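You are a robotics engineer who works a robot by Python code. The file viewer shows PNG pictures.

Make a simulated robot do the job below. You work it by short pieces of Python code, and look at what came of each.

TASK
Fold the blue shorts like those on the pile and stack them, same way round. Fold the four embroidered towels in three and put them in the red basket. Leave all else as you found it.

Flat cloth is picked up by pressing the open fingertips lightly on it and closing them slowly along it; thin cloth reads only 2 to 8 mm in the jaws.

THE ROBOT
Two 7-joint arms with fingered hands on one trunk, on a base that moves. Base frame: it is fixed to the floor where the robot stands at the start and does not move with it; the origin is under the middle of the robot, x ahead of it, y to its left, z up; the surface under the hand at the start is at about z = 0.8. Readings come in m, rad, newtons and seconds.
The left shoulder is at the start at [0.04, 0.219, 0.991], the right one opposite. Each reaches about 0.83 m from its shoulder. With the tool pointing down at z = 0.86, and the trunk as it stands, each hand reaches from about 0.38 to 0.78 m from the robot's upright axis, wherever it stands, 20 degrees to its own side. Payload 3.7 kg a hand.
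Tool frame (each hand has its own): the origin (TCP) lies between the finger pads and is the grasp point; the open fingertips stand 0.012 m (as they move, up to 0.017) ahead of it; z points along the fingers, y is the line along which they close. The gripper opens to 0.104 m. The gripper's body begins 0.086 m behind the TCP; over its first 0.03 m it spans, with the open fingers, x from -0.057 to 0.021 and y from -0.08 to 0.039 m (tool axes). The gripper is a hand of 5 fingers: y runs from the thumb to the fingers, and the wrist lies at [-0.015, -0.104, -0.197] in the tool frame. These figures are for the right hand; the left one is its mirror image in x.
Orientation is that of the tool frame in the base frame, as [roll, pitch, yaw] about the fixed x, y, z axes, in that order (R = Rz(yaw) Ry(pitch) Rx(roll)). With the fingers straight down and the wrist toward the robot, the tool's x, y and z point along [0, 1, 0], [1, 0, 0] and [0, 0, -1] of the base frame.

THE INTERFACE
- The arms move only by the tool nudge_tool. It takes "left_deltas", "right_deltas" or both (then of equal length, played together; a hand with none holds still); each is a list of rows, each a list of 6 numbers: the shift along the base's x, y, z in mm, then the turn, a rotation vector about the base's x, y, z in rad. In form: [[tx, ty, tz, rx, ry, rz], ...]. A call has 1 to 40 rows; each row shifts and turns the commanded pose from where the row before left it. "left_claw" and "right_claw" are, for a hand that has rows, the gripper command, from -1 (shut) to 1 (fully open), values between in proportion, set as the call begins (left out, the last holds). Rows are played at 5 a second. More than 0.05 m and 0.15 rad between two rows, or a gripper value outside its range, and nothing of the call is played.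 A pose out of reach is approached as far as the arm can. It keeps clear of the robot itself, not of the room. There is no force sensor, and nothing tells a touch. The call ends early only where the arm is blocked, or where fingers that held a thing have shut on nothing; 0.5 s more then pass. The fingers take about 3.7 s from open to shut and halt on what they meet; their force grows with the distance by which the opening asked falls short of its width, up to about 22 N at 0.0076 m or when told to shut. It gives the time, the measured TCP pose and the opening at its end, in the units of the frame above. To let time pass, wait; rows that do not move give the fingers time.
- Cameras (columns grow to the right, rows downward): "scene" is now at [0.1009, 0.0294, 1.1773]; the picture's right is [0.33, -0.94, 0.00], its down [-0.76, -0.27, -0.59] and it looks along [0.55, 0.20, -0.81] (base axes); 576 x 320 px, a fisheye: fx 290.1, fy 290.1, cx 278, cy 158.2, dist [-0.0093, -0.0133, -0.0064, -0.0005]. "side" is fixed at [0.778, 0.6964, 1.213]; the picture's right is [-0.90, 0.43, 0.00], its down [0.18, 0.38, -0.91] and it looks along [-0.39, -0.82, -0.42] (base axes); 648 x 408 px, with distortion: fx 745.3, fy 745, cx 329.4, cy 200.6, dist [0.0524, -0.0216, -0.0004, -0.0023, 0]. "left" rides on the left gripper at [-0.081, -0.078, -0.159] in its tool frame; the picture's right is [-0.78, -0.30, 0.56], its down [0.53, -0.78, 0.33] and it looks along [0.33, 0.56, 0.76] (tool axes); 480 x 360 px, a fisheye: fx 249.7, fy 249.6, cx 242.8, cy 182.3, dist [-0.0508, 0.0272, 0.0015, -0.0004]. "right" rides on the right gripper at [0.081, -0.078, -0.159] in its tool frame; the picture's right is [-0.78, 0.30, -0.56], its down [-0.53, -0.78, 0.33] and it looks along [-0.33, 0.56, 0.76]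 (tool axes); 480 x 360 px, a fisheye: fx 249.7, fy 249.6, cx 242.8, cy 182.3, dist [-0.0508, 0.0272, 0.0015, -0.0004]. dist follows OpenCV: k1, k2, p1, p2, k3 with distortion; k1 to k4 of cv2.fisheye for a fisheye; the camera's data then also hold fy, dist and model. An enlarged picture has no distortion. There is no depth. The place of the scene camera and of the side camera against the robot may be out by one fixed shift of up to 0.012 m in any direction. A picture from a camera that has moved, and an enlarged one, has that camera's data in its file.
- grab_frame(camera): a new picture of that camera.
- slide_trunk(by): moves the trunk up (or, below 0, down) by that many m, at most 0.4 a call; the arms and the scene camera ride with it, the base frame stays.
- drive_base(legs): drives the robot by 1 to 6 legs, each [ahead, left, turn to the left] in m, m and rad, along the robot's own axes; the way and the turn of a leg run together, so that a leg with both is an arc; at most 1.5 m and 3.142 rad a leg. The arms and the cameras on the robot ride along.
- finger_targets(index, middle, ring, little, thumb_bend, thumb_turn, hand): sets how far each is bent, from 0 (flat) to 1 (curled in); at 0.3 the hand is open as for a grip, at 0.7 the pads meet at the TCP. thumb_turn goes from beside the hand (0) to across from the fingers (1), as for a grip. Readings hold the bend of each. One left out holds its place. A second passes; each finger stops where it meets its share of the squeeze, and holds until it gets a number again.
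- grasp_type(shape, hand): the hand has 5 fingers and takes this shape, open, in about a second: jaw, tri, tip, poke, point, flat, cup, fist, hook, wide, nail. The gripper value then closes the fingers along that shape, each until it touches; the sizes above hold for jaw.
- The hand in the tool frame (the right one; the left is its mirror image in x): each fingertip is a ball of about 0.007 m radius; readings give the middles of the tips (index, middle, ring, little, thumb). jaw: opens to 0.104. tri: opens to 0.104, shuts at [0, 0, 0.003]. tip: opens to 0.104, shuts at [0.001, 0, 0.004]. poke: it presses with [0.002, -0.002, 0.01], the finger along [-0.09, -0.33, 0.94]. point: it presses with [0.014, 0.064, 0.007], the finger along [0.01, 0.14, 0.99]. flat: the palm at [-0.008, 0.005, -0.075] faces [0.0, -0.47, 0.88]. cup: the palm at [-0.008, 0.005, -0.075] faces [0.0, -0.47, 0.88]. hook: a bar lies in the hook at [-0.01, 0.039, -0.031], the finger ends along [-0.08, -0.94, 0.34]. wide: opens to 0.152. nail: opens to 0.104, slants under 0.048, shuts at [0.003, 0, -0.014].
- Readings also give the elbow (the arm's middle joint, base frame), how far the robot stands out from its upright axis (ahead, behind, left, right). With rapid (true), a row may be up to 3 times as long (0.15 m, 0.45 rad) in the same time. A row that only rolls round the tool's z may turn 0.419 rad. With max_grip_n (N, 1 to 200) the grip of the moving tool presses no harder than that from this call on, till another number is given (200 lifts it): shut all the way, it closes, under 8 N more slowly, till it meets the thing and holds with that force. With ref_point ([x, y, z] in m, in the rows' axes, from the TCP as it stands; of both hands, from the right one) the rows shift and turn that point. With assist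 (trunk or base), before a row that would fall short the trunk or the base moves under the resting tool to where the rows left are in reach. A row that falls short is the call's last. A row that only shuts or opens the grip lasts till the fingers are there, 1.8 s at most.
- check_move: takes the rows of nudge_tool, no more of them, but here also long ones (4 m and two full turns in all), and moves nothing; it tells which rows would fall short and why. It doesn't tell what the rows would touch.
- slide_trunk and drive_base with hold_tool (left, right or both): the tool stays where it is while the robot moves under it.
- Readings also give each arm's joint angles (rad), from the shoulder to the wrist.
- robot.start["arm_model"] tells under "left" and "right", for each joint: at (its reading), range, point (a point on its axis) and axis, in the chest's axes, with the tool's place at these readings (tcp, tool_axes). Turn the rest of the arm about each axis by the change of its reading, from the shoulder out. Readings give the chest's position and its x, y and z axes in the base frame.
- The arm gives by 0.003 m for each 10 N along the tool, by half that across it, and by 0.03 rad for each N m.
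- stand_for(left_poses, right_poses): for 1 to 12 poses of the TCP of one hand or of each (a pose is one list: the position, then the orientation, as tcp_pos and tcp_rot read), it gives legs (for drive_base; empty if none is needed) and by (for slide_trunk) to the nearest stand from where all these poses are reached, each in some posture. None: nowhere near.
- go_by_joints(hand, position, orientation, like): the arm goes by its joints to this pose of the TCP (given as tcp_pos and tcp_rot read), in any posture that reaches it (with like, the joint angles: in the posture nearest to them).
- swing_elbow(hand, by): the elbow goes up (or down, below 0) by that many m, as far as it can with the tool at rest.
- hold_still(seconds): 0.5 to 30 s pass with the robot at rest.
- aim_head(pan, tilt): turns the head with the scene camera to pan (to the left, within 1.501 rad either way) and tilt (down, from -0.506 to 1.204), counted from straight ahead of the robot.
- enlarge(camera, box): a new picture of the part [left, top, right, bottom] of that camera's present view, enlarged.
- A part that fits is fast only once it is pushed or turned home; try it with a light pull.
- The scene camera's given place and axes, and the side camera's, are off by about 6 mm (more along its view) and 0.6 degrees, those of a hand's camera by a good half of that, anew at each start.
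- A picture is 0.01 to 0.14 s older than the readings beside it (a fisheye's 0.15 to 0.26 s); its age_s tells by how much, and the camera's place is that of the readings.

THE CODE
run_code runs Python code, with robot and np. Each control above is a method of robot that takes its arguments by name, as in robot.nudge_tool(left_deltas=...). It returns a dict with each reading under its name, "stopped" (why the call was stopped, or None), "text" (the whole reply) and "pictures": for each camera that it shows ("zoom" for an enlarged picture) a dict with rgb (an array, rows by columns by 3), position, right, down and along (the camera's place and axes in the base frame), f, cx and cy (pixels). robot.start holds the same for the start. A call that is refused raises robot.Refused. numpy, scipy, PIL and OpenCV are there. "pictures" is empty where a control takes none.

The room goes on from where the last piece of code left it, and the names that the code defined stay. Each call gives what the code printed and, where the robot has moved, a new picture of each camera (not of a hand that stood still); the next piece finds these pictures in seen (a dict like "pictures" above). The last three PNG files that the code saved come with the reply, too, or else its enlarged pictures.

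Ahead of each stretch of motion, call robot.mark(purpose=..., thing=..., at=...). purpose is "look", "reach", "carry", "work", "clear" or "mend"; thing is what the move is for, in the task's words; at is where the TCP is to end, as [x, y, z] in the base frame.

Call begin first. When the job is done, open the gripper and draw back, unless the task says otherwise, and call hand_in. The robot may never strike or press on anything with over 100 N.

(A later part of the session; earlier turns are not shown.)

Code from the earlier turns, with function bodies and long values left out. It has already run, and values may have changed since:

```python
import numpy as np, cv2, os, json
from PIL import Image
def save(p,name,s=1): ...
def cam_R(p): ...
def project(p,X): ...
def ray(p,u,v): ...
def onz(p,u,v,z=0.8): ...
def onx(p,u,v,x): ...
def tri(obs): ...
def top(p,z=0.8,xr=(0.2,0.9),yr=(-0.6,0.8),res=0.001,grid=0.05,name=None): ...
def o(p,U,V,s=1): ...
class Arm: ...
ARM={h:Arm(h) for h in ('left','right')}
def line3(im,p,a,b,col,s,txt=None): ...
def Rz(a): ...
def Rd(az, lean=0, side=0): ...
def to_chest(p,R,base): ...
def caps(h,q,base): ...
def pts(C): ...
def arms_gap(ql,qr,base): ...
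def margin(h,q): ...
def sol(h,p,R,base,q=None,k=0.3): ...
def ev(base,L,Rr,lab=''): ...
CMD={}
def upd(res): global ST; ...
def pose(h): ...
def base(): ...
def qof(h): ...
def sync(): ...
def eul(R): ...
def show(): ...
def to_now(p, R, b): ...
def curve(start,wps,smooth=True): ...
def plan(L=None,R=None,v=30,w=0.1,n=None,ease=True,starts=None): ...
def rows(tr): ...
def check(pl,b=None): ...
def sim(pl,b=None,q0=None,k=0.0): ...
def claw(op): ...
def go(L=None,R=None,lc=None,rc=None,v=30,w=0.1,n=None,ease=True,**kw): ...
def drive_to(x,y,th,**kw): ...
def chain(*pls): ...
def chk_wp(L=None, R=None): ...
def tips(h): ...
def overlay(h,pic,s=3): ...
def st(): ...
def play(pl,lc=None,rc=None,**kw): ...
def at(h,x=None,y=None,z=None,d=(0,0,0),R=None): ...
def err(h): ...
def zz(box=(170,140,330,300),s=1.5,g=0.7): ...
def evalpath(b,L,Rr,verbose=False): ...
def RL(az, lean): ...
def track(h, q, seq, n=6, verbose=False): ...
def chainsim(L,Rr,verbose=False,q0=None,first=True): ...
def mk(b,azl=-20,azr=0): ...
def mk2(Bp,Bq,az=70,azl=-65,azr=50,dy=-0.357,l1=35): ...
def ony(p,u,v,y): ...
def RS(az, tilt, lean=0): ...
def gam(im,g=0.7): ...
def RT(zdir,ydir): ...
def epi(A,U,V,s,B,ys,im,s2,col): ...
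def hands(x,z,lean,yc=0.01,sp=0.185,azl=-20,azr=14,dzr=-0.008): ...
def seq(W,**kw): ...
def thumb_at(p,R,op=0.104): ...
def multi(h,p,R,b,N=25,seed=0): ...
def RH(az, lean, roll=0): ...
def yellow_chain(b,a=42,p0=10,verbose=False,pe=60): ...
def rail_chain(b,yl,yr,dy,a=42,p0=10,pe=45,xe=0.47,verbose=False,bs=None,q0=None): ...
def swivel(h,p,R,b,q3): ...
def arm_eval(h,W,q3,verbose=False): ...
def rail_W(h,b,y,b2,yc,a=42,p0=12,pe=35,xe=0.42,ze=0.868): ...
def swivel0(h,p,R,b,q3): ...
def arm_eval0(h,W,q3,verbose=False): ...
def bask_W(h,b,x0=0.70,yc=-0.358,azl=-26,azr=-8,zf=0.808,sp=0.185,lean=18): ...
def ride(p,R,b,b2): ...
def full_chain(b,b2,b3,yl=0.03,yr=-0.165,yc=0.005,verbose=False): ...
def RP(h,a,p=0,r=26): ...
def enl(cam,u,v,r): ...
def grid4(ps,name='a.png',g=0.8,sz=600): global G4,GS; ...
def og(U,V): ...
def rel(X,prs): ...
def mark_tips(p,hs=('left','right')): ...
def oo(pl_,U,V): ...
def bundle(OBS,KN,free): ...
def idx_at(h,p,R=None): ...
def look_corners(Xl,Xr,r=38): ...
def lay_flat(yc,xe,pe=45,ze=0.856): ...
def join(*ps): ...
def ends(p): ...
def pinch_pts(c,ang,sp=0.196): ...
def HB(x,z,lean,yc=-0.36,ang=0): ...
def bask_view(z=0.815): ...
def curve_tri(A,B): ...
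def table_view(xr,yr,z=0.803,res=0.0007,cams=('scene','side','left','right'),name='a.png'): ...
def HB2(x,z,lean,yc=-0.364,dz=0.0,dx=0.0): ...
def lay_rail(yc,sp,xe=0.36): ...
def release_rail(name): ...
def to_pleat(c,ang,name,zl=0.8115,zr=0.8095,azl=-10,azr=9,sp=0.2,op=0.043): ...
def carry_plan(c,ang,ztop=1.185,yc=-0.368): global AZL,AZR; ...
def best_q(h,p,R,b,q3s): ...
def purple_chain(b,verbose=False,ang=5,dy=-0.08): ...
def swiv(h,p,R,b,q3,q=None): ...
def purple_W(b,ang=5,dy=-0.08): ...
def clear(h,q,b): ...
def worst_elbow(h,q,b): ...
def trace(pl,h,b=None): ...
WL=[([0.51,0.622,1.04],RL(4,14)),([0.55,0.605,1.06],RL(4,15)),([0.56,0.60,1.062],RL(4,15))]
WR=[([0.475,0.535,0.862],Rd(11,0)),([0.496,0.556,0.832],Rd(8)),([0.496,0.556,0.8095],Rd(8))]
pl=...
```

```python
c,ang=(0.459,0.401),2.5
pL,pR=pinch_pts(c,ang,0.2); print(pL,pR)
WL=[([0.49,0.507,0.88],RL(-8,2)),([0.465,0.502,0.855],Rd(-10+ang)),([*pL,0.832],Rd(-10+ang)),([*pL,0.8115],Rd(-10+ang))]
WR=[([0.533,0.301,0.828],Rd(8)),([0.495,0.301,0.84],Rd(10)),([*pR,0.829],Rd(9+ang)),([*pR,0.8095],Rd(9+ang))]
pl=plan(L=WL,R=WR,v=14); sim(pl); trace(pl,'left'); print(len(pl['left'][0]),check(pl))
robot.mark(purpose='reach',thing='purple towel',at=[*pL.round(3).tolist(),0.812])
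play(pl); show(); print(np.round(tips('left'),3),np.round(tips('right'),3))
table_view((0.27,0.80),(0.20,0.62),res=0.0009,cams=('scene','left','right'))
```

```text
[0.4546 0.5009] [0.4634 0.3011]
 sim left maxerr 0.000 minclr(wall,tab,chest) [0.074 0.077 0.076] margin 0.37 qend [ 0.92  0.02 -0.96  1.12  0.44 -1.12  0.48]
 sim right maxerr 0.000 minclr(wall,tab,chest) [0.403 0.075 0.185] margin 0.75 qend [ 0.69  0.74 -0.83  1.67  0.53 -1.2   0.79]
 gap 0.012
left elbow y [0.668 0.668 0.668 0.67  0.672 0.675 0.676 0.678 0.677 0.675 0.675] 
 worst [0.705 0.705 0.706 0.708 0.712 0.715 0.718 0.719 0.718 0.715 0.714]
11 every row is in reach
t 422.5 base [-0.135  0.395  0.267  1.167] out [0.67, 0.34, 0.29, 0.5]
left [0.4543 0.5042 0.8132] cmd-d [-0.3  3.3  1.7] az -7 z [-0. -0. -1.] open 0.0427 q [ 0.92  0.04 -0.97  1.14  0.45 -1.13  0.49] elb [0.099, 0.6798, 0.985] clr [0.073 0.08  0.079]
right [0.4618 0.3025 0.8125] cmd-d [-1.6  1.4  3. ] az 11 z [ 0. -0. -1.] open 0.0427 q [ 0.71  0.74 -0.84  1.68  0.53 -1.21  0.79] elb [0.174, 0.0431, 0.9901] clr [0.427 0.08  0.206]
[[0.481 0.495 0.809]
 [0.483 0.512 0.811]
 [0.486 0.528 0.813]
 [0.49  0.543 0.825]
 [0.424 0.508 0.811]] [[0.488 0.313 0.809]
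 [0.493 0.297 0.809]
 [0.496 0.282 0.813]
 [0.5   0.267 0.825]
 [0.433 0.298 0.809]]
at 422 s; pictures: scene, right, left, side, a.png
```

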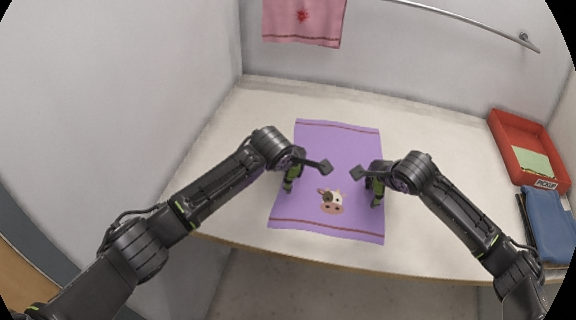

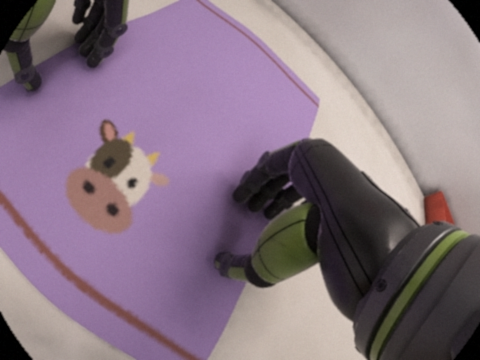

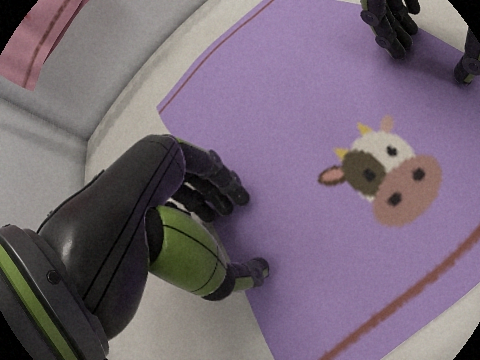

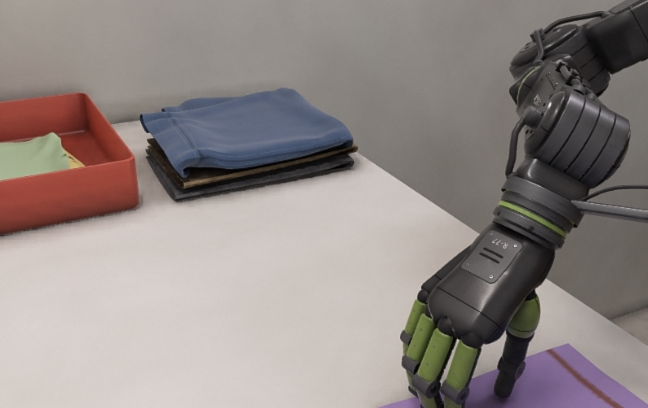

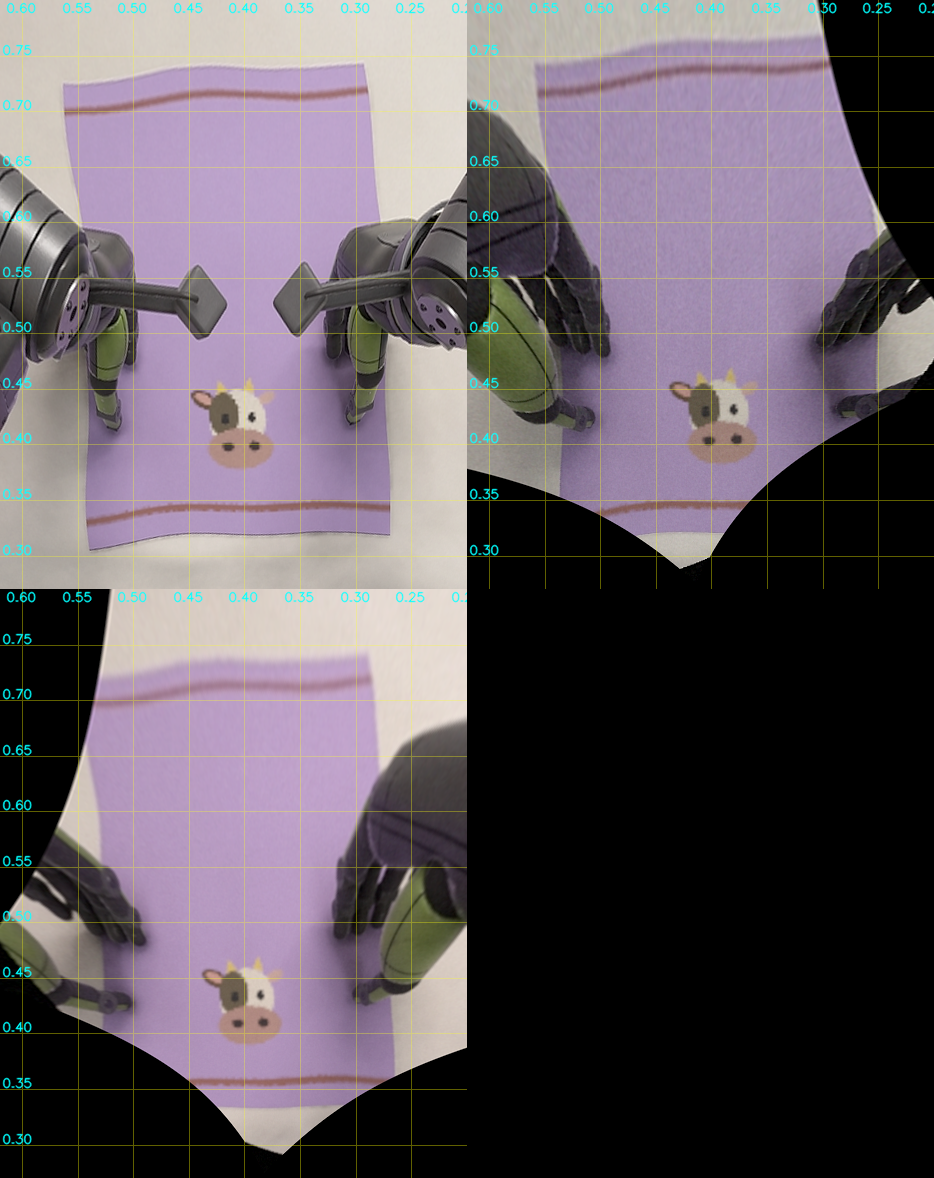

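```python
print(claw(0))
robot.mark(purpose='work',thing='purple towel',at=[0.455,0.50,0.85])
go(L=[at('left',d=(0,0,-0.0003))],R=[at('right',d=(0,0,0.0003))],lc=0,rc=0,n=9,ease=False); show()
go(L=[at('left',d=(0.003,-0.002,0.036))],R=[at('right',d=(0.003,0.0,0.038))],v=15,ease=False); show()
pics={c:robot.grab_frame(camera=c)['pictures'][c] for c in ('left','right')}
ps=[]
for h in ('left','right'):
    for c_ in ('left','right'):
        u,v=project(pics[c_],pose(h)[0]); ps.append(enl(c_,u,v,55))
grid4(ps,g=0.6)
```

```text
-1.0
t 426.8 base [-0.135  0.395  0.267  1.167] out [0.65, 0.34, 0.29, 0.5]
left [0.4546 0.5015 0.8145] cmd-d [-0.   0.6  3.3] az -7 z [ 0.   -0.01 -1.  ] open 0.0 q [ 0.92  0.03 -0.97  1.14  0.46 -1.13  0.49] elb [0.099, 0.6791, 0.9851] clr [0.074 0.081 0.079]
right [0.4626 0.3037 0.8133] cmd-d [-0.8  2.6  3.5] az 11 z [ 0.  0. -1.] open 0.0 q [ 0.71  0.74 -0.84  1.68  0.53 -1.21  0.8 ] elb [0.1748, 0.044, 0.9889] clr [0.426 0.08  0.205]
t 427.9 base [-0.133  0.395  0.267  1.167] out [0.65, 0.34, 0.29, 0.5]
left [0.4569 0.5021 0.8437] cmd-d [-0.7  3.2 -3.5] az -7 z [-0.01 -0.   -1.  ] open 0.0 q [ 0.96  0.03 -0.95  1.18  0.48 -1.21  0.49] elb [0.106, 0.6821, 0.9958] clr [0.071 0.112 0.084]
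right [0.4661 0.3026 0.8477] cmd-d [-0.3  1.5 -0.1] az 11 z [-0. -0. -1.] open 0.0 q [ 0.76  0.75 -0.82  1.72  0.58 -1.29  0.78] elb [0.183, 0.0419, 1.0008] clr [0.426 0.116 0.209]
at 428 s; pictures: scene, right, left, side, a.png
```

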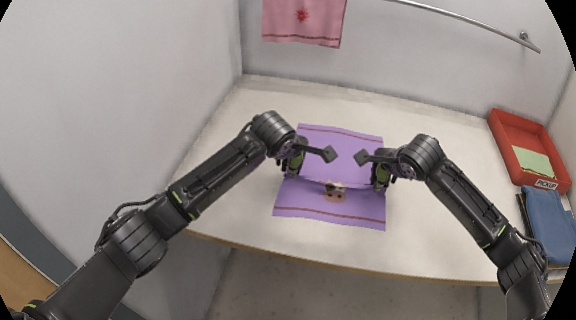

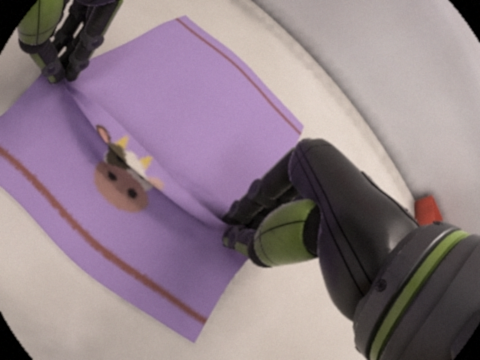

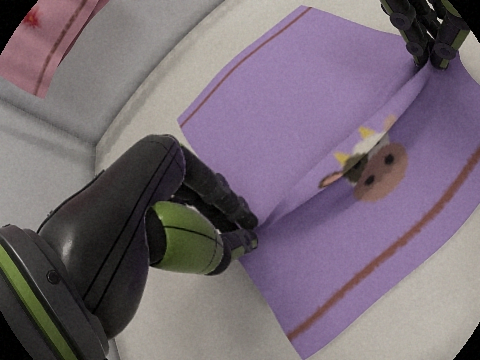

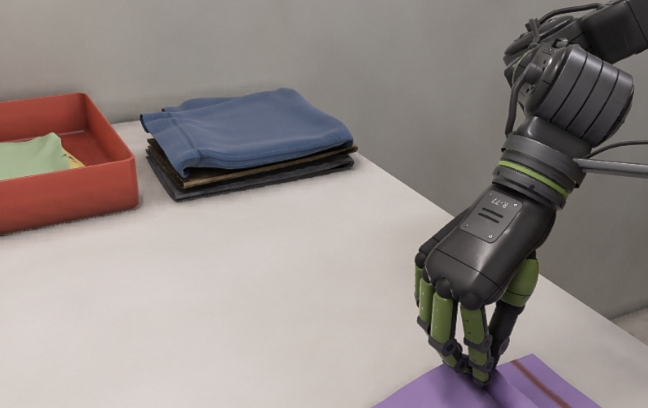

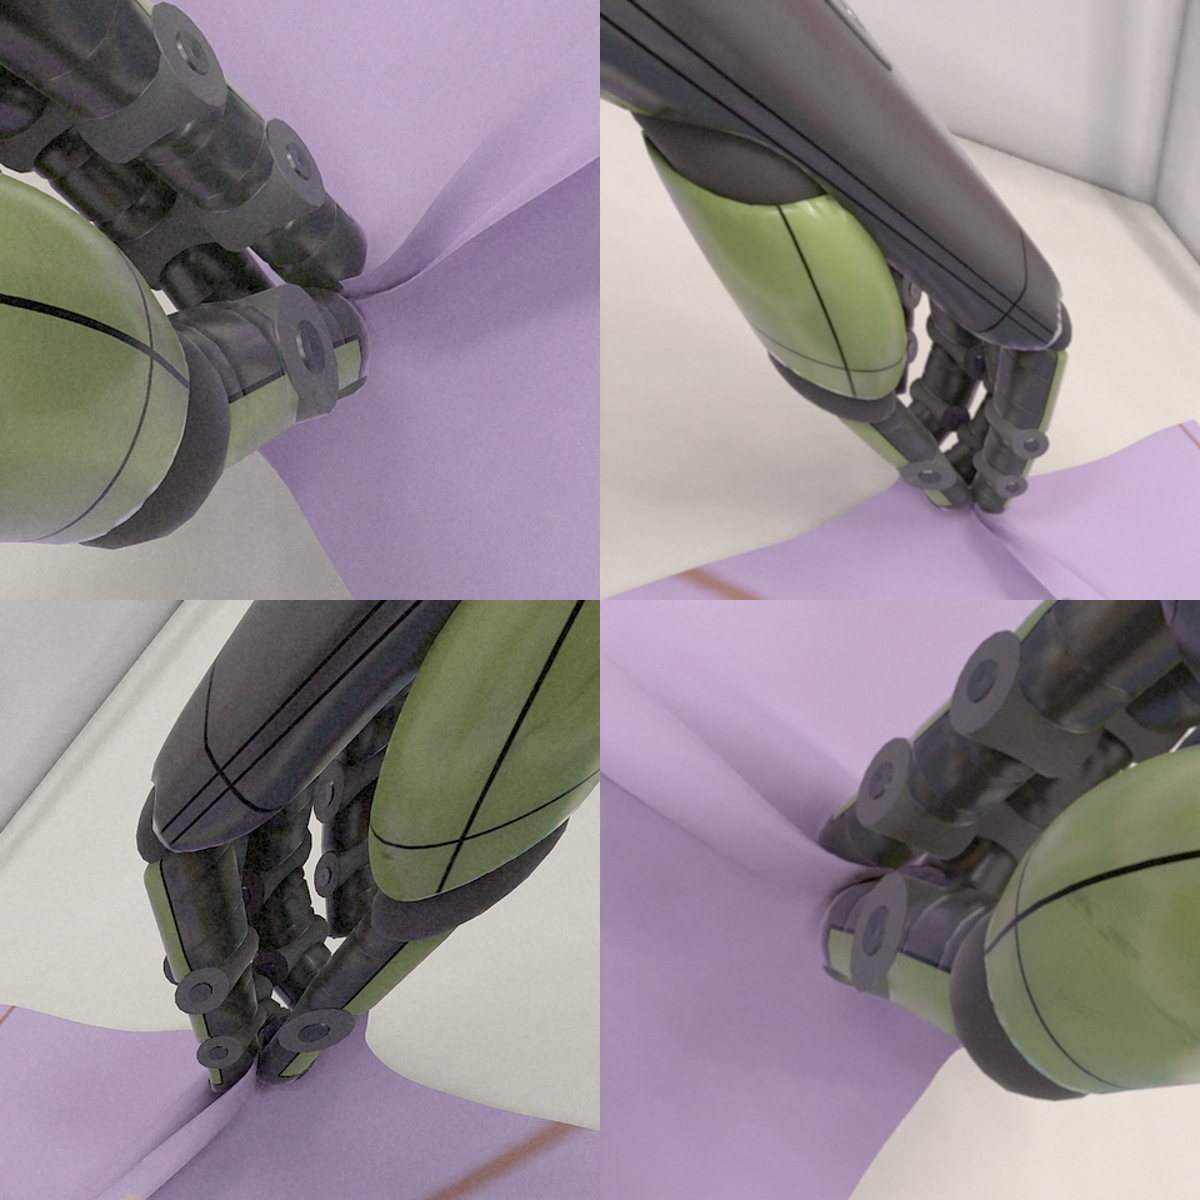

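```python
SP=0.194; AZL,AZR=-20,-5; b3=(0.14,0.005,-0.32,base()[3])
pl=carry_plan((0.462,0.402),2.5); trace(pl,'left')
print(np.round(pl['left'][0][::3],3),np.round(pl['right'][0][::3],3))
print(np.round(np.linalg.norm(pl['left'][0]-pl['right'][0],axis=1),3))
```

```text
sim left maxerr 0.000 minclr(wall,tab,chest) [0.075 0.112 0.083] margin 0.19 qend [ 1.54 -0.22 -0.91  1.21  0.26 -1.76  0.82]
 sim right maxerr 0.000 minclr(wall,tab,chest) [0.388 0.113 0.21 ] margin 0.47 qend [ 1.35  0.69 -0.58  1.39  0.99 -1.33  0.17]
 gap 0.005
18 every row is in reach
[0.    0.136 0.019 0.062 0.16  0.    0.014 0.017 0.144 0.377 0.01 ]
left elbow y [0.677 0.677 0.676 0.674 0.674 0.673 0.674 0.675 0.675 0.676 0.676 0.675 0.674 0.67  0.656 0.638 0.624 0.616] 
 worst [0.718 0.718 0.717 0.716 0.716 0.716 0.717 0.72  0.722 0.724 0.726 0.728 0.728 0.723 0.705 0.681 0.662 0.653]
[[0.458 0.499 0.847]
 [0.474 0.495 0.894]
 [0.488 0.49  0.964]
 [0.486 0.488 1.037]
 [0.474 0.486 1.109]
 [0.464 0.47  1.168]] [[0.466 0.301 0.848]
 [0.481 0.298 0.894]
 [0.499 0.295 0.964]
 [0.512 0.296 1.037]
 [0.523 0.299 1.109]
 [0.553 0.299 1.168]]
[0.198 0.198 0.197 0.197 0.196 0.195 0.195 0.194 0.194 0.193 0.193 0.193 0.193 0.194 0.194 0.193 0.193 0.194]
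at 428 s; pictures: scene, side
```

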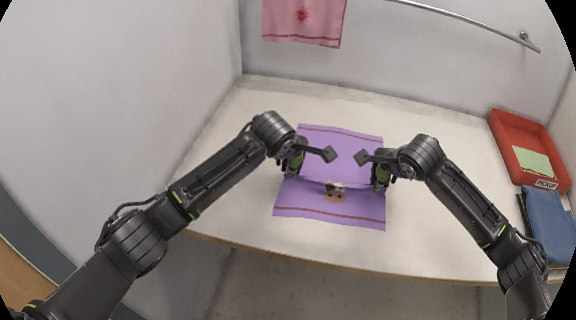

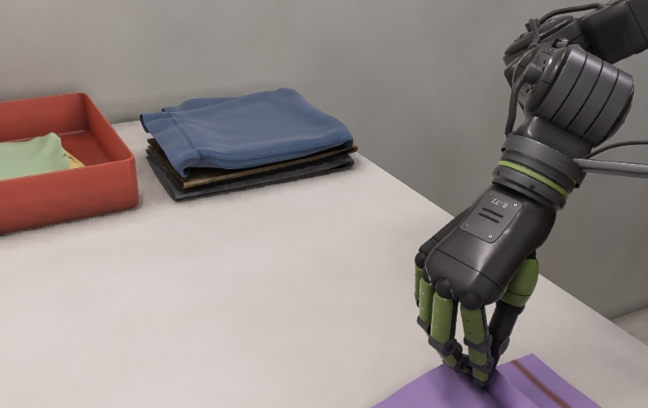

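```python
robot.mark(purpose='carry',thing='purple towel',at=[0.67,-0.368,1.185])
play(pl); show()
for h in ('left','right'):
    q=qof(h); print(h,np.round(clear(h,q,b3),3),'elbow at b3',np.round(caps(h,q,b3)[0][1],3),'worst',round(worst_elbow(h,q,b3),3))
Wb=[HB(0.67,1.185,22,-0.368),HB(0.69,1.09,20,-0.368),HB(0.84,0.95,32,-0.368),HB(0.72,0.85,14,-0.368)]
print(chainsim([(*w[0],b3) for w in Wb],[(*w[1],b3) for w in Wb],verbose=True)[0])
```

```text
t 432.5 base [-0.132  0.395  0.267  1.167] out [0.69, 0.34, 0.28, 0.49]
left [0.4604 0.4612 1.1809] cmd-d [-0.9  2.2 -4.1] az 13 z [ 0.31  0.21 -0.93] open 0.0 q [ 1.66 -0.13 -1.11  1.24  0.49 -1.72  0.98] elb [0.161, 0.642, 1.205] clr [0.115 0.379 0.099]
right [0.5685 0.2988 1.1841] cmd-d [-0.3  1.3 -0.9] az 28 z [ 0.32  0.21 -0.93] open 0.0 q [ 1.36  0.69 -0.59  1.4   0.98 -1.32  0.18] elb [0.2501, 0.072, 1.1311] clr [0.39  0.261 0.216]
left [0.222 0.166 0.099] elbow at b3 [0.521 0.047 1.205] worst 0.076
right [0.019 0.195 0.216] elbow at b3 [ 0.283 -0.478  1.13 ] worst -0.505
   l [ 0.67 -0.27  1.18] [ 1.67 -0.14 -1.11  1.21  0.49 -1.7   0.97] e 0.000 [0.201 0.166 0.097] m 0.22
   l [ 0.69 -0.27  1.09] [ 1.49 -0.09 -1.19  1.26  0.42 -1.6   1.04] e 0.000 [0.218 0.142 0.099] m 0.27
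   l [ 0.84 -0.27  0.95] [ 1.33 -0.2  -1.38  0.56  0.12 -0.88  1.14] e 0.000 [0.136 0.111 0.085] m 0.20
   l [ 0.72 -0.27  0.85] [ 1.14 -0.1  -1.36  0.96  0.25 -1.17  1.17] e 0.000 [0.152 0.039 0.081] m 0.23
   r [ 0.67 -0.46  1.18] [ 1.36  0.69 -0.59  1.39  0.99 -1.32  0.17] e 0.000 [0.014 0.188 0.216] m 0.64
   r [ 0.69 -0.46  1.09] [ 1.18  0.69 -0.62  1.4   0.94 -1.17  0.17] e 0.000 [0.015 0.151 0.212] m 0.71
   r [ 0.84 -0.46  0.95] [ 1.23  0.23 -0.6   0.41  1.22 -0.44 -0.58] e 0.000 [0.014 0.112 0.144] m 0.38
   r [ 0.72 -0.46  0.85] [ 0.92  0.54 -0.74  1.04  0.89 -0.75  0.01] e 0.000 [0.014 0.037 0.151] m 0.57
[0.    0.136 0.039 0.081 0.197 0.    0.014 0.037 0.144 0.378 0.01 ]
at 433 s; pictures: scene, right, left, side
```

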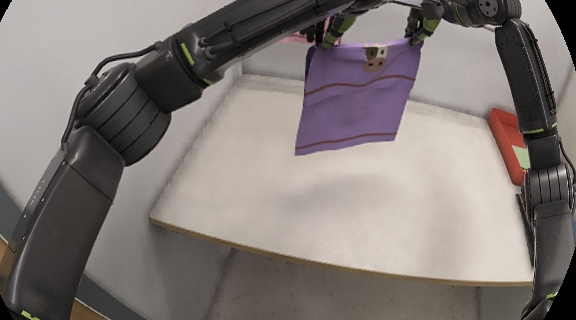

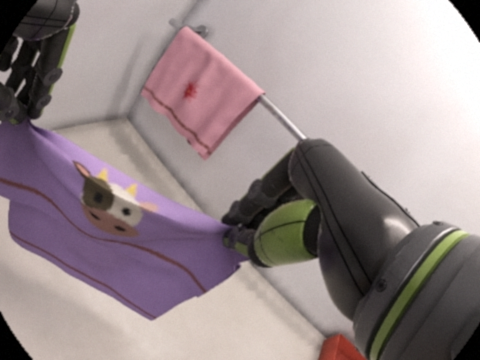

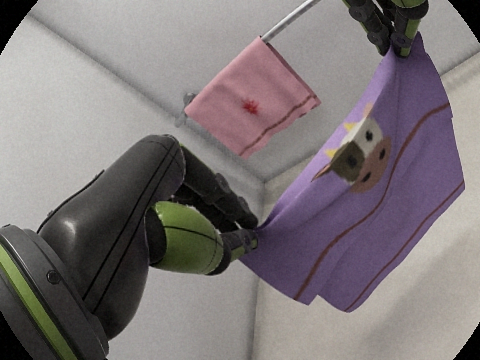

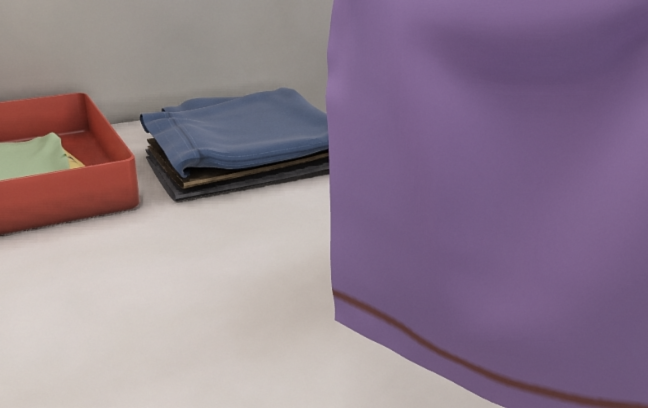

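```python
keep={h:CMD[h] for h in CMD}
r_=upd(robot.swing_elbow(hand='right',by=-0.06)); sync()
q=qof('right'); print(np.round(clear('right',q,b3),3),'elbow at b3',np.round(caps('right',q,b3)[0][1],3))
# clearance along the arc of the drive
b0=np.array(base()); print(np.round(np.min([clear(h,qof(h),tuple(b0*(1-t)+np.array(b3)*t)) for h in ('left','right') for t in np.linspace(0,1,11)],0),3))
if caps('right',q,b3)[0][1][1]>-0.462:
    drive_to(*b3[:3])
show()
```

```text
[0.018 0.15  0.165] elbow at b3 [ 0.349 -0.406  1.085]
[0.018 0.15  0.099]
t 437.9 base [ 0.134  0.005 -0.328  1.166] out [0.69, 0.34, 0.28, 0.38]
left [ 0.6627 -0.2712  1.1814] cmd-d [0. 0. 0.] az -21 z [ 0.37  0.   -0.93] open 0.0 q [ 1.66 -0.13 -1.11  1.24  0.49 -1.72  0.98] elb [0.515, 0.046, 1.204] clr [0.219 0.174 0.099]
right [ 0.6608 -0.4671  1.1839] cmd-d [0. 0. 0.] az -6 z [ 0.38 -0.   -0.93] open 0.0 q [ 1.23  0.34 -0.05  1.4   0.56 -1.61 -0.11] elb [0.3361, -0.405, 1.0851] clr [0.015 0.15  0.166]
at 438 s; pictures: scene, right, left, side
```

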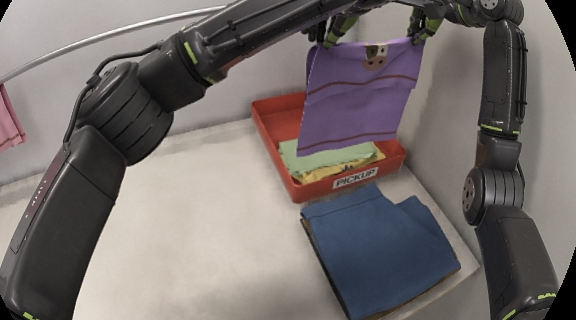

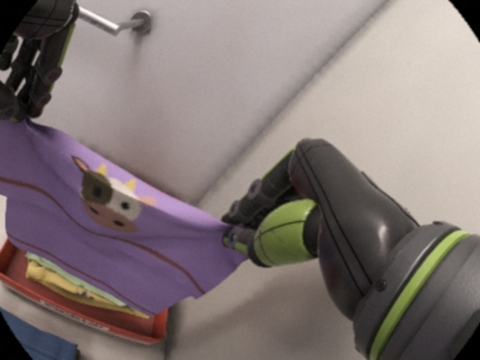

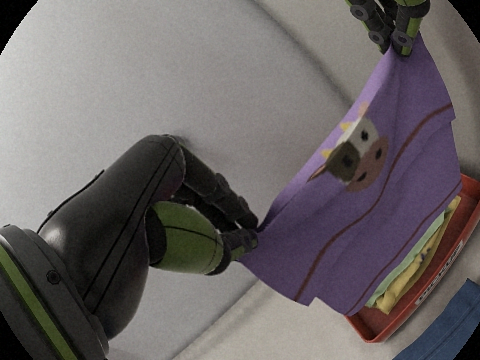

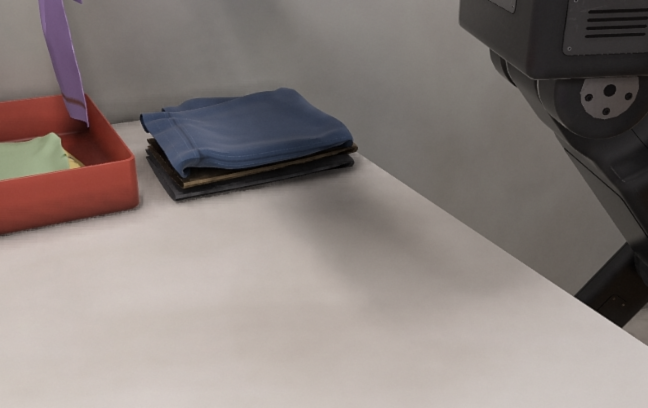

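```python
P={c:robot.grab_frame(camera=c)['pictures'][c] for c in ('left','right','scene','side')}
def T3(*a):
    return tri([(P[c],u,v) for c,u,v in a])
ps=[enl('left',350,308,22),enl('left',462,185,17),enl('right',153,314,22),enl('scene',346,120,62)]
grid4(ps,g=0.7)
Z=enl('side',70,100,70); Image.fromarray(Z['rgb']).save('b.png')
```

```text
(obs)
at 439 s; pictures: a.png, b.png
```

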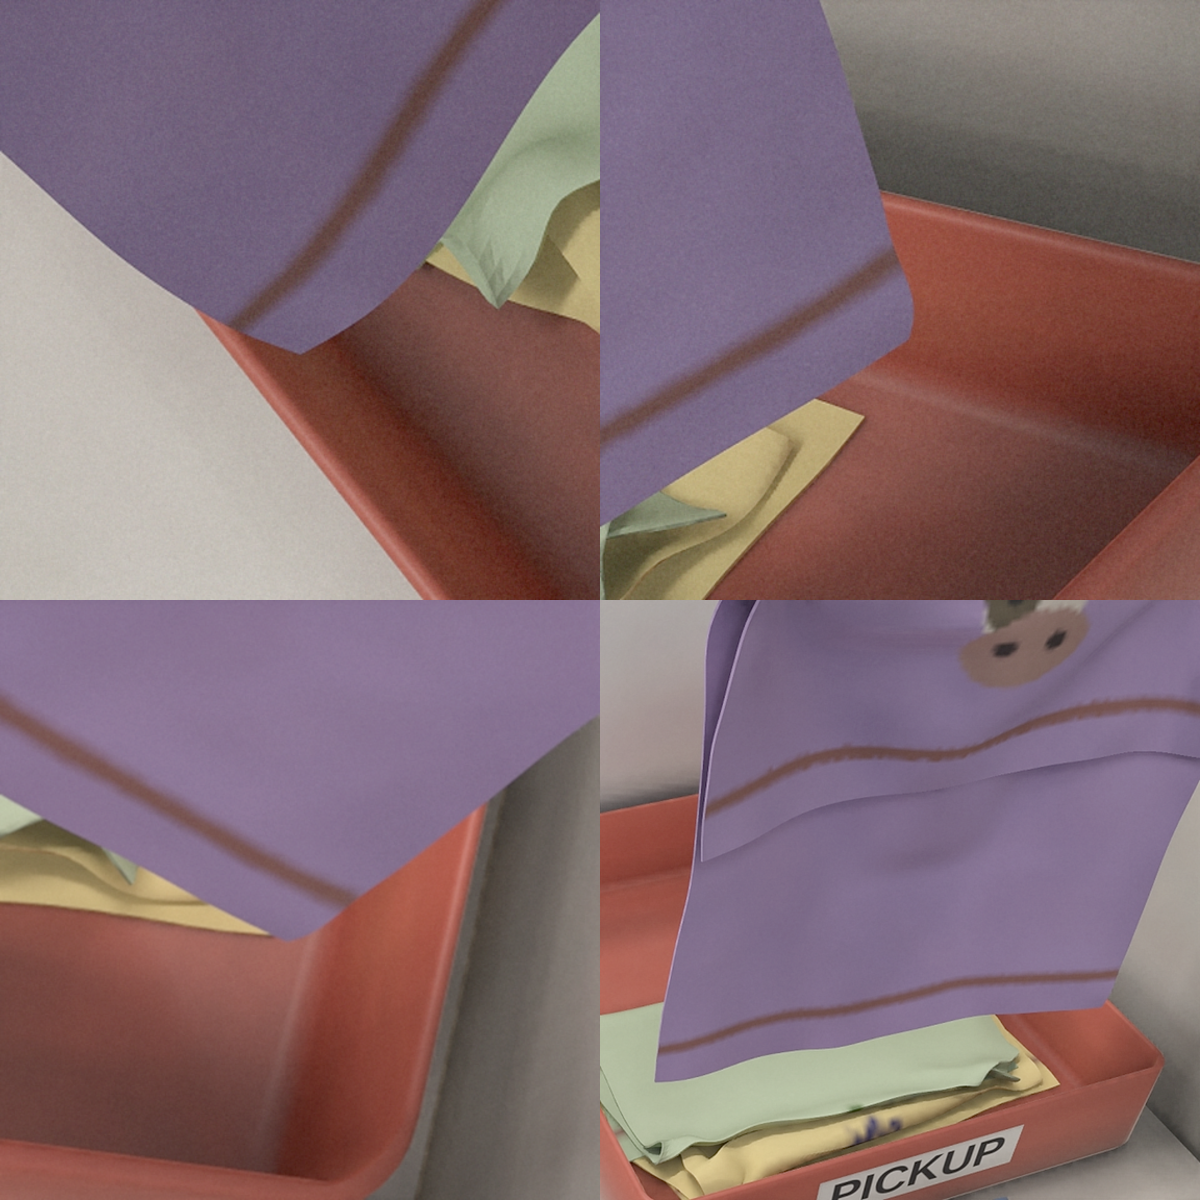

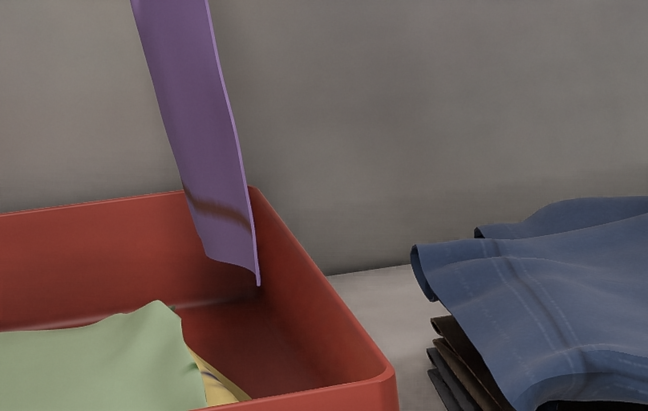

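```python
print('hemL',tri([og(301,353),og(655,1081)]),tri([og(301,353),og(655,1081),o(Z,259,286,1)]))
print('hemR',tri([og(910,340),og(289,941)]),tri([og(910,340),og(289,941),og(1107,1005)]))
print('flapL',tri([og(702,861),o(P['left'],309,305,1)]))
print('flapR',tri([o(P['left'],452,120,1),o(P['right'],198,298,1)]))
print(pose('left')[0],pose('right')[0])
```

```text
hemL (array([ 0.6636, -0.2251,  0.9099]), [0.0049, 0.0049]) (array([ 0.6672, -0.2255,  0.9058]), [0.006, 0.0045, 0.0019])
hemR (array([ 0.6402, -0.4869,  0.9283]), [0.0074, 0.0074]) (array([ 0.649 , -0.4957,  0.9022]), [0.0085, 0.0068, 0.0021])
flapL (array([ 0.6493, -0.232 ,  1.0573]), [0.0024, 0.0024])
flapR (array([ 0.6437, -0.4967,  1.0668]), [0.005, 0.005])
[ 0.6627 -0.2712  1.1814] [ 0.6608 -0.4671  1.1839]
at 439 s; pictures: none, as the robot has not moved
```

```python
AZL,AZR=-22,-8; yc=-0.374
Wp=[HB2(0.684,1.147,22,yc,0.002,-0.005),HB2(0.697,1.108,22,yc,0.002,-0.008),HB2(0.745,1.066,24,yc,0.002,-0.005),HB2(0.832,0.967,30,yc,0.002,0)]
pl=plan(L=[w[0] for w in Wp],R=[w[1] for w in Wp],v=18); sim(pl); trace(pl,'right'); print(len(pl['left'][0]),check(pl))
robot.mark(purpose='work',thing='purple towel',at=[0.832,-0.374,0.967])
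play(pl); show(); bask_view(0.826)
```

```text
sim left maxerr 0.000 minclr(wall,tab,chest) [0.142 0.096 0.088] margin 0.21 qend [ 1.36 -0.19 -1.34  0.58  0.19 -0.89  1.04]
 sim right maxerr 0.000 minclr(wall,tab,chest) [0.014 0.107 0.132] margin 0.38 qend [ 1.23  0.12 -0.05  0.42  0.66 -0.58 -0.55]
 gap 0.010
right elbow y [-0.408 -0.407 -0.405 -0.402 -0.399 -0.396 -0.393 -0.39  -0.386 -0.382 -0.378 -0.374 -0.37  -0.367 -0.363 -0.36  -0.356 -0.353 -0.351 -0.35 ] 
 worst [-0.506 -0.505 -0.504 -0.502 -0.5   -0.5   -0.499 -0.496 -0.491 -0.485 -0.478 -0.472 -0.466 -0.458 -0.449 -0.439 -0.426 -0.411 -0.397 -0.388]
20 every row is in reach
t 443.8 base [ 0.135  0.005 -0.328  1.166] out [0.85, 0.34, 0.28, 0.34]
left [ 0.8328 -0.2763  0.9663] cmd-d [0.8 0.7 0.3] az -25 z [ 0.5  -0.   -0.87] open 0.0 q [ 1.45 -0.17 -1.61  0.61  0.4  -0.89  1.15] elb [0.5059, 0.032, 1.127] clr [0.141 0.12  0.093]
right [ 0.8321 -0.4697  0.9678] cmd-d [ 0.1  1.3 -0.2] az -9 z [ 0.5  -0.   -0.87] open 0.0 q [ 1.22  0.12 -0.06  0.47  0.64 -0.6  -0.52] elb [0.3709, -0.3471, 1.076] clr [0.023 0.137 0.132]
at 444 s; pictures: scene, right, left, side, a.png
```

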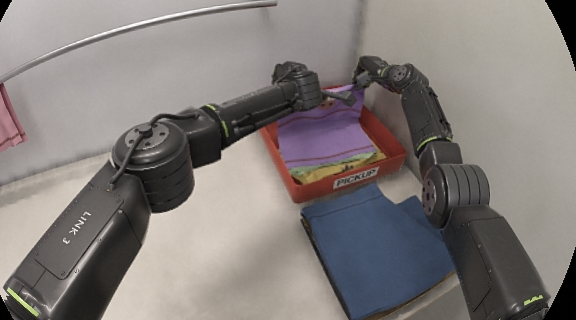

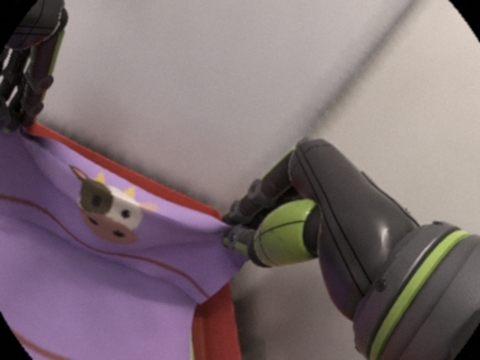

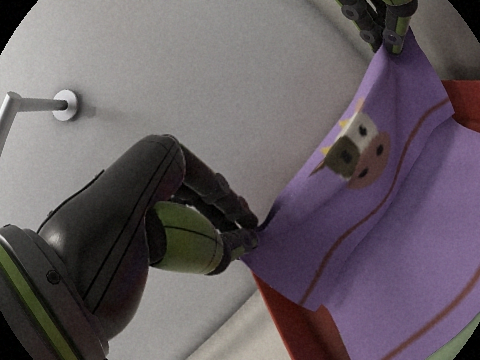

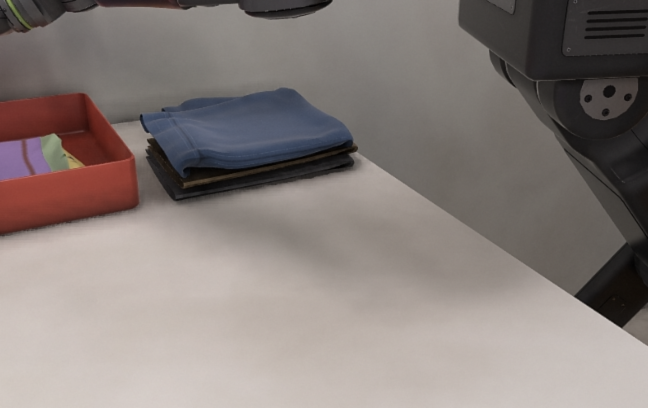

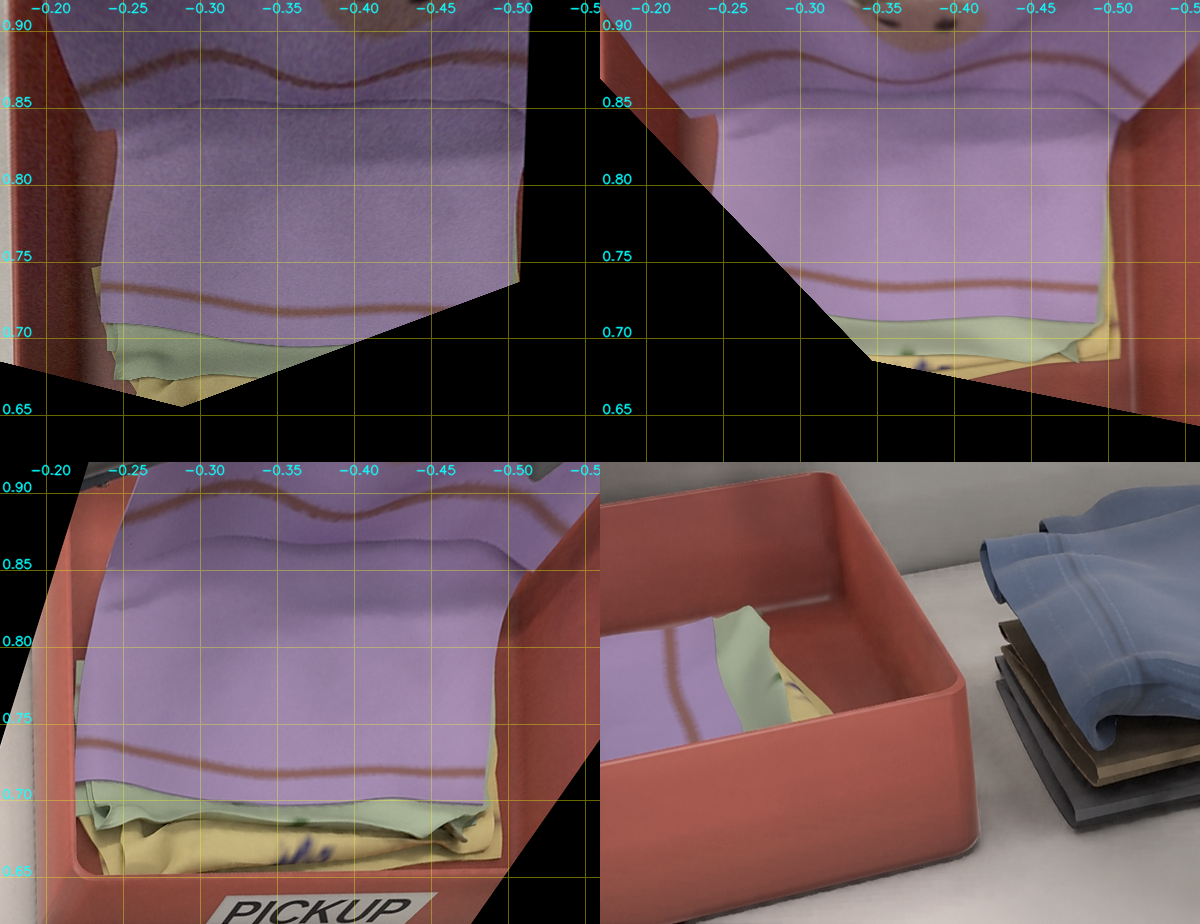

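```python
Wp=[HB2(0.841,0.945,30,yc,0.002,0.004),HB2(0.809,0.917,27,yc,0.002,0.005),HB2(0.759,0.876,20,yc,0.002,0.005),HB2(0.714,0.841,10,yc,0.001,0.005)]
pl=plan(L=[w[0] for w in Wp],R=[w[1] for w in Wp],v=15); sim(pl); trace(pl,'right'); print(len(pl['left'][0]),check(pl))
robot.mark(purpose='work',thing='purple towel',at=[0.714,-0.374,0.841])
play(pl); show(); bask_view(0.83)
```

```text
sim left maxerr 0.000 minclr(wall,tab,chest) [0.131 0.033 0.082] margin 0.13 qend [ 1.27 -0.11 -1.58  0.88  0.54 -1.06  1.21]
 sim right maxerr 0.045 minclr(wall,tab,chest) [-0.011  0.027  0.133] margin 0.03 qend [ 1.29  0.18 -0.08  0.07  0.61 -0.74 -0.63]
 gap 0.011
right elbow y [-0.35  -0.349 -0.348 -0.348 -0.349 -0.352 -0.355 -0.357 -0.358 -0.36  -0.362 -0.363 -0.364 -0.365 -0.365 -0.365 -0.366] 
 worst [-0.391 -0.381 -0.357 -0.348 -0.357 -0.36  -0.363 -0.364 -0.366 -0.368 -0.37  -0.371 -0.372 -0.373 -0.373 -0.374 -0.374]
17 right hand would fall short: row 3 (row 3: the arm is stretched; short by 0.01 m and 0.0 rad; another posture of the arm reaches the last pose; with assist the robot looks for a place from which the rows are in reach)
MSG ['right hand out of reach, approached as far as the arm can: row 3 (row 3: the arm is stretched; short by 0.01 m and 0.0 rad)']
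t 446.3 base [ 0.135  0.005 -0.328  1.17 ] out [0.85, 0.34, 0.28, 0.34]
left [ 0.8435 -0.2759  0.9425] cmd-d [127.    1.1 102. ] az -25 z [ 0.5   0.   -0.87] open 0.0 q [ 1.4  -0.25 -1.62  0.41  0.39 -0.76  1.14] elb [0.49, 0.013, 1.1169] clr [0.13  0.117 0.084]
right [ 0.8392 -0.4694  0.9537] cmd-d [127.7   1.6 112.2] az -9 z [ 0.5  -0.   -0.86] open 0.0 q [ 1.36  0.09  0.22  0.11  0.63 -0.45 -0.84] elb [0.3819, -0.3449, 1.1241] clr [0.03  0.123 0.136]
Traceback (most recent call last):
  File "code198", line 4, in <module>
    play(pl); show(); bask_view(0.83)
    ~~~~^^^^
  File "code15", line 18, in play
    show(); sync(); raise RuntimeError('move ended short')
                    ^^^^^^^^^^^^^^^^^^^^^^^^^^^^^^^^^^^^^^
RuntimeError: move ended short
at 446 s; pictures: scene, right, left, side
```

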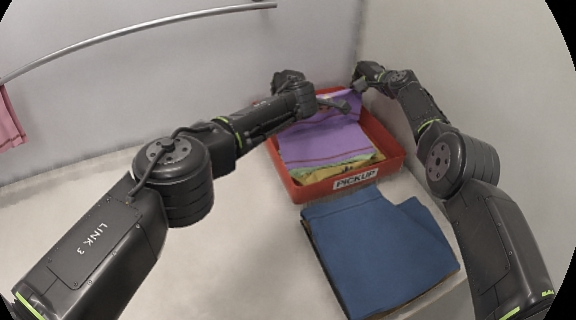

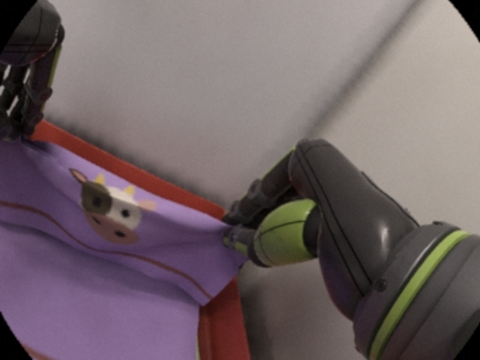

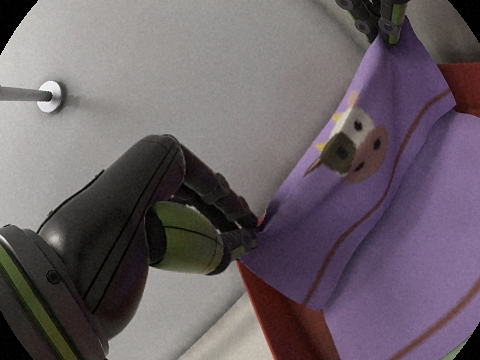

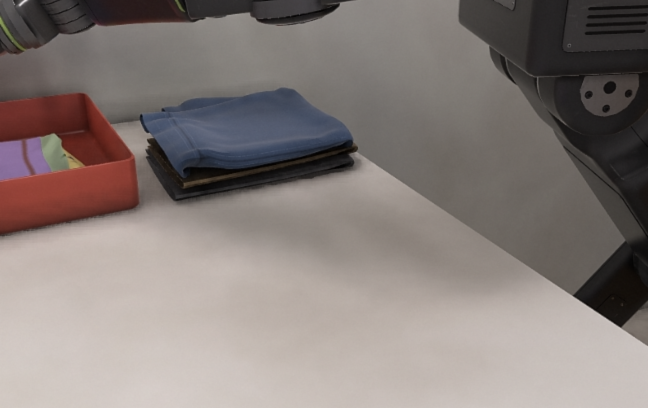

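```python
Wp=[HB2(0.838,0.942,35,yc,0.003,0.004),HB2(0.809,0.917,32,yc,0.002,0.005),HB2(0.759,0.876,23,yc,0.002,0.005),HB2(0.714,0.841,12,yc,0.001,0.005)]
pl=plan(L=[w[0] for w in Wp],R=[w[1] for w in Wp],v=15,w=0.08); sim(pl); trace(pl,'right'); t_=check(pl); print(len(pl['left'][0]),t_)
bask_view(0.826)
```

```text
sim left maxerr 0.000 minclr(wall,tab,chest) [0.13  0.032 0.081] margin 0.13 qend [ 1.26 -0.11 -1.61  0.89  0.49 -1.06  1.26]
 sim right maxerr 0.001 minclr(wall,tab,chest) [0.018 0.03  0.092] margin 0.10 qend [ 0.8   0.09  0.18  1.    0.31 -1.03 -0.45]
 gap 0.011
right elbow y [-0.347 -0.346 -0.34  -0.336 -0.332 -0.329 -0.327 -0.326 -0.325 -0.324 -0.323 -0.323 -0.324 -0.324 -0.324 -0.324] 
 worst [-0.347 -0.355 -0.377 -0.391 -0.408 -0.422 -0.43  -0.436 -0.443 -0.448 -0.453 -0.456 -0.459 -0.461 -0.463 -0.463]
16 every row is in reach
at 446 s; pictures: scene, side, a.png
```

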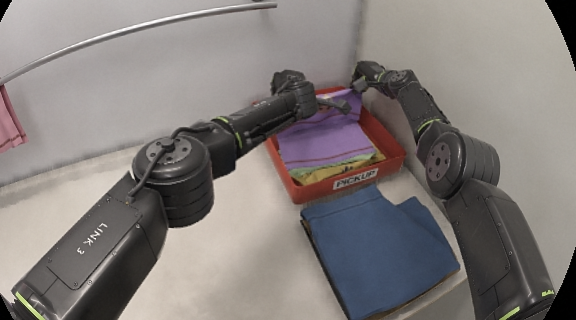

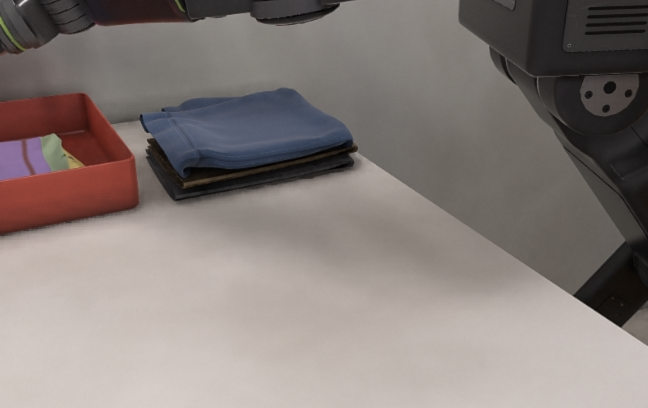

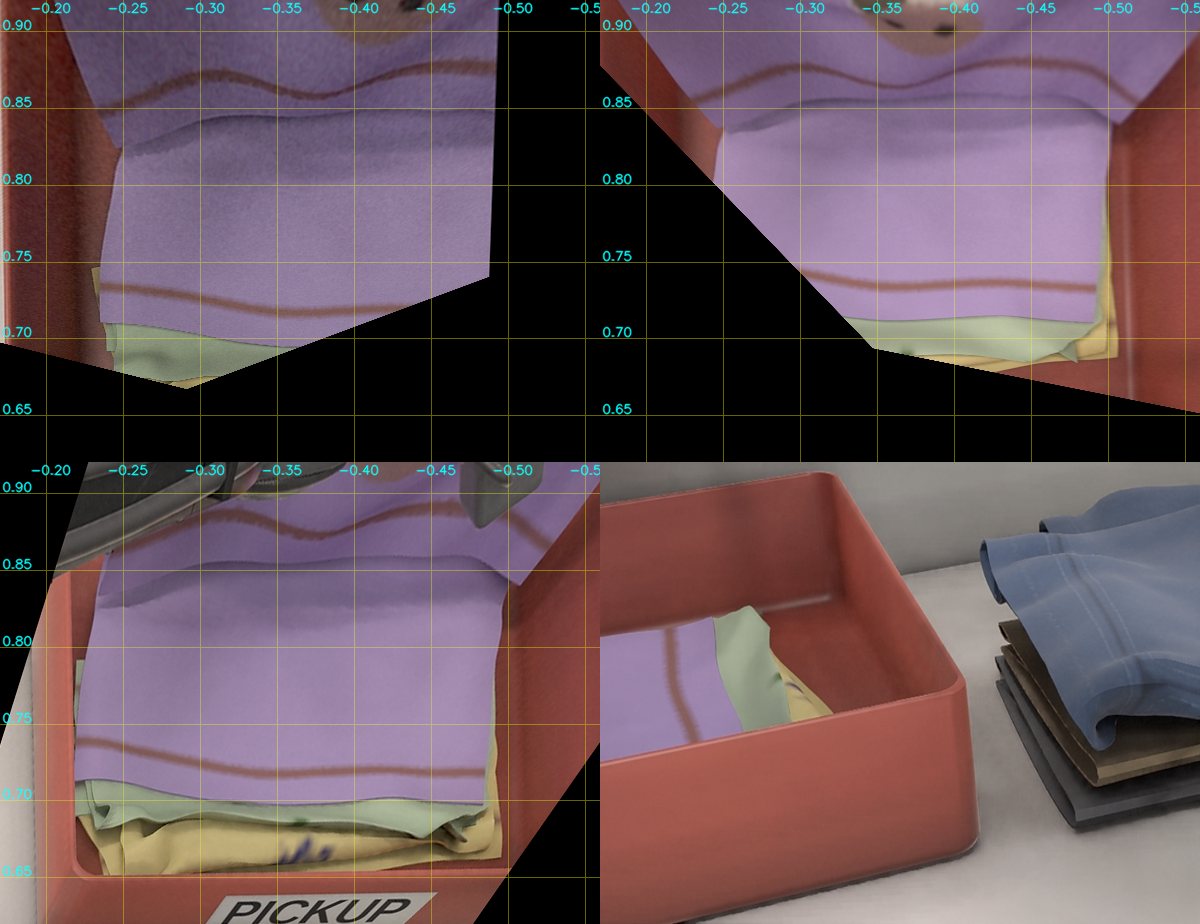

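```python
q=qof('right'); E=[]
for p,R in zip(pl['right'][0],pl['right'][1].as_matrix()):
    q,e=ARM['right'].ik(*to_chest(p,R,base()),q); E.append(caps('right',q,base())[0][1])
E=np.array(E); print(np.round(E[::3],3))
if E[:,2].min()>0.955:
    robot.mark(purpose='work',thing='purple towel',at=[0.714,-0.374,0.841])
    play(pl); show(); bask_view(0.83)
```

```text
[[ 0.385 -0.347  1.119]
 [ 0.373 -0.336  1.058]
 [ 0.351 -0.327  1.01 ]
 [ 0.336 -0.324  0.986]
 [ 0.324 -0.324  0.972]
 [ 0.318 -0.324  0.965]]
t 450.4 base [ 0.134  0.005 -0.328  1.17 ] out [0.74, 0.34, 0.28, 0.36]
left [ 0.7163 -0.2777  0.8412] cmd-d [-0.2 -0.7  0.7] az -23 z [ 0.2   0.   -0.98] open 0.0 q [ 1.27 -0.1  -1.6   0.9   0.5  -1.06  1.25] elb [0.505, 0.0551, 1.076] clr [0.215 0.036 0.091]
right [ 0.7098 -0.4701  0.8418] cmd-d [-1.7  0.9  0.3] az -8 z [ 0.2   0.   -0.98] open 0.0 q [ 0.8   0.22 -0.06  1.    0.46 -0.99 -0.3 ] elb [0.299, -0.3521, 0.9681] clr [0.017 0.033 0.113]
at 450 s; pictures: scene, right, left, side, a.png
```

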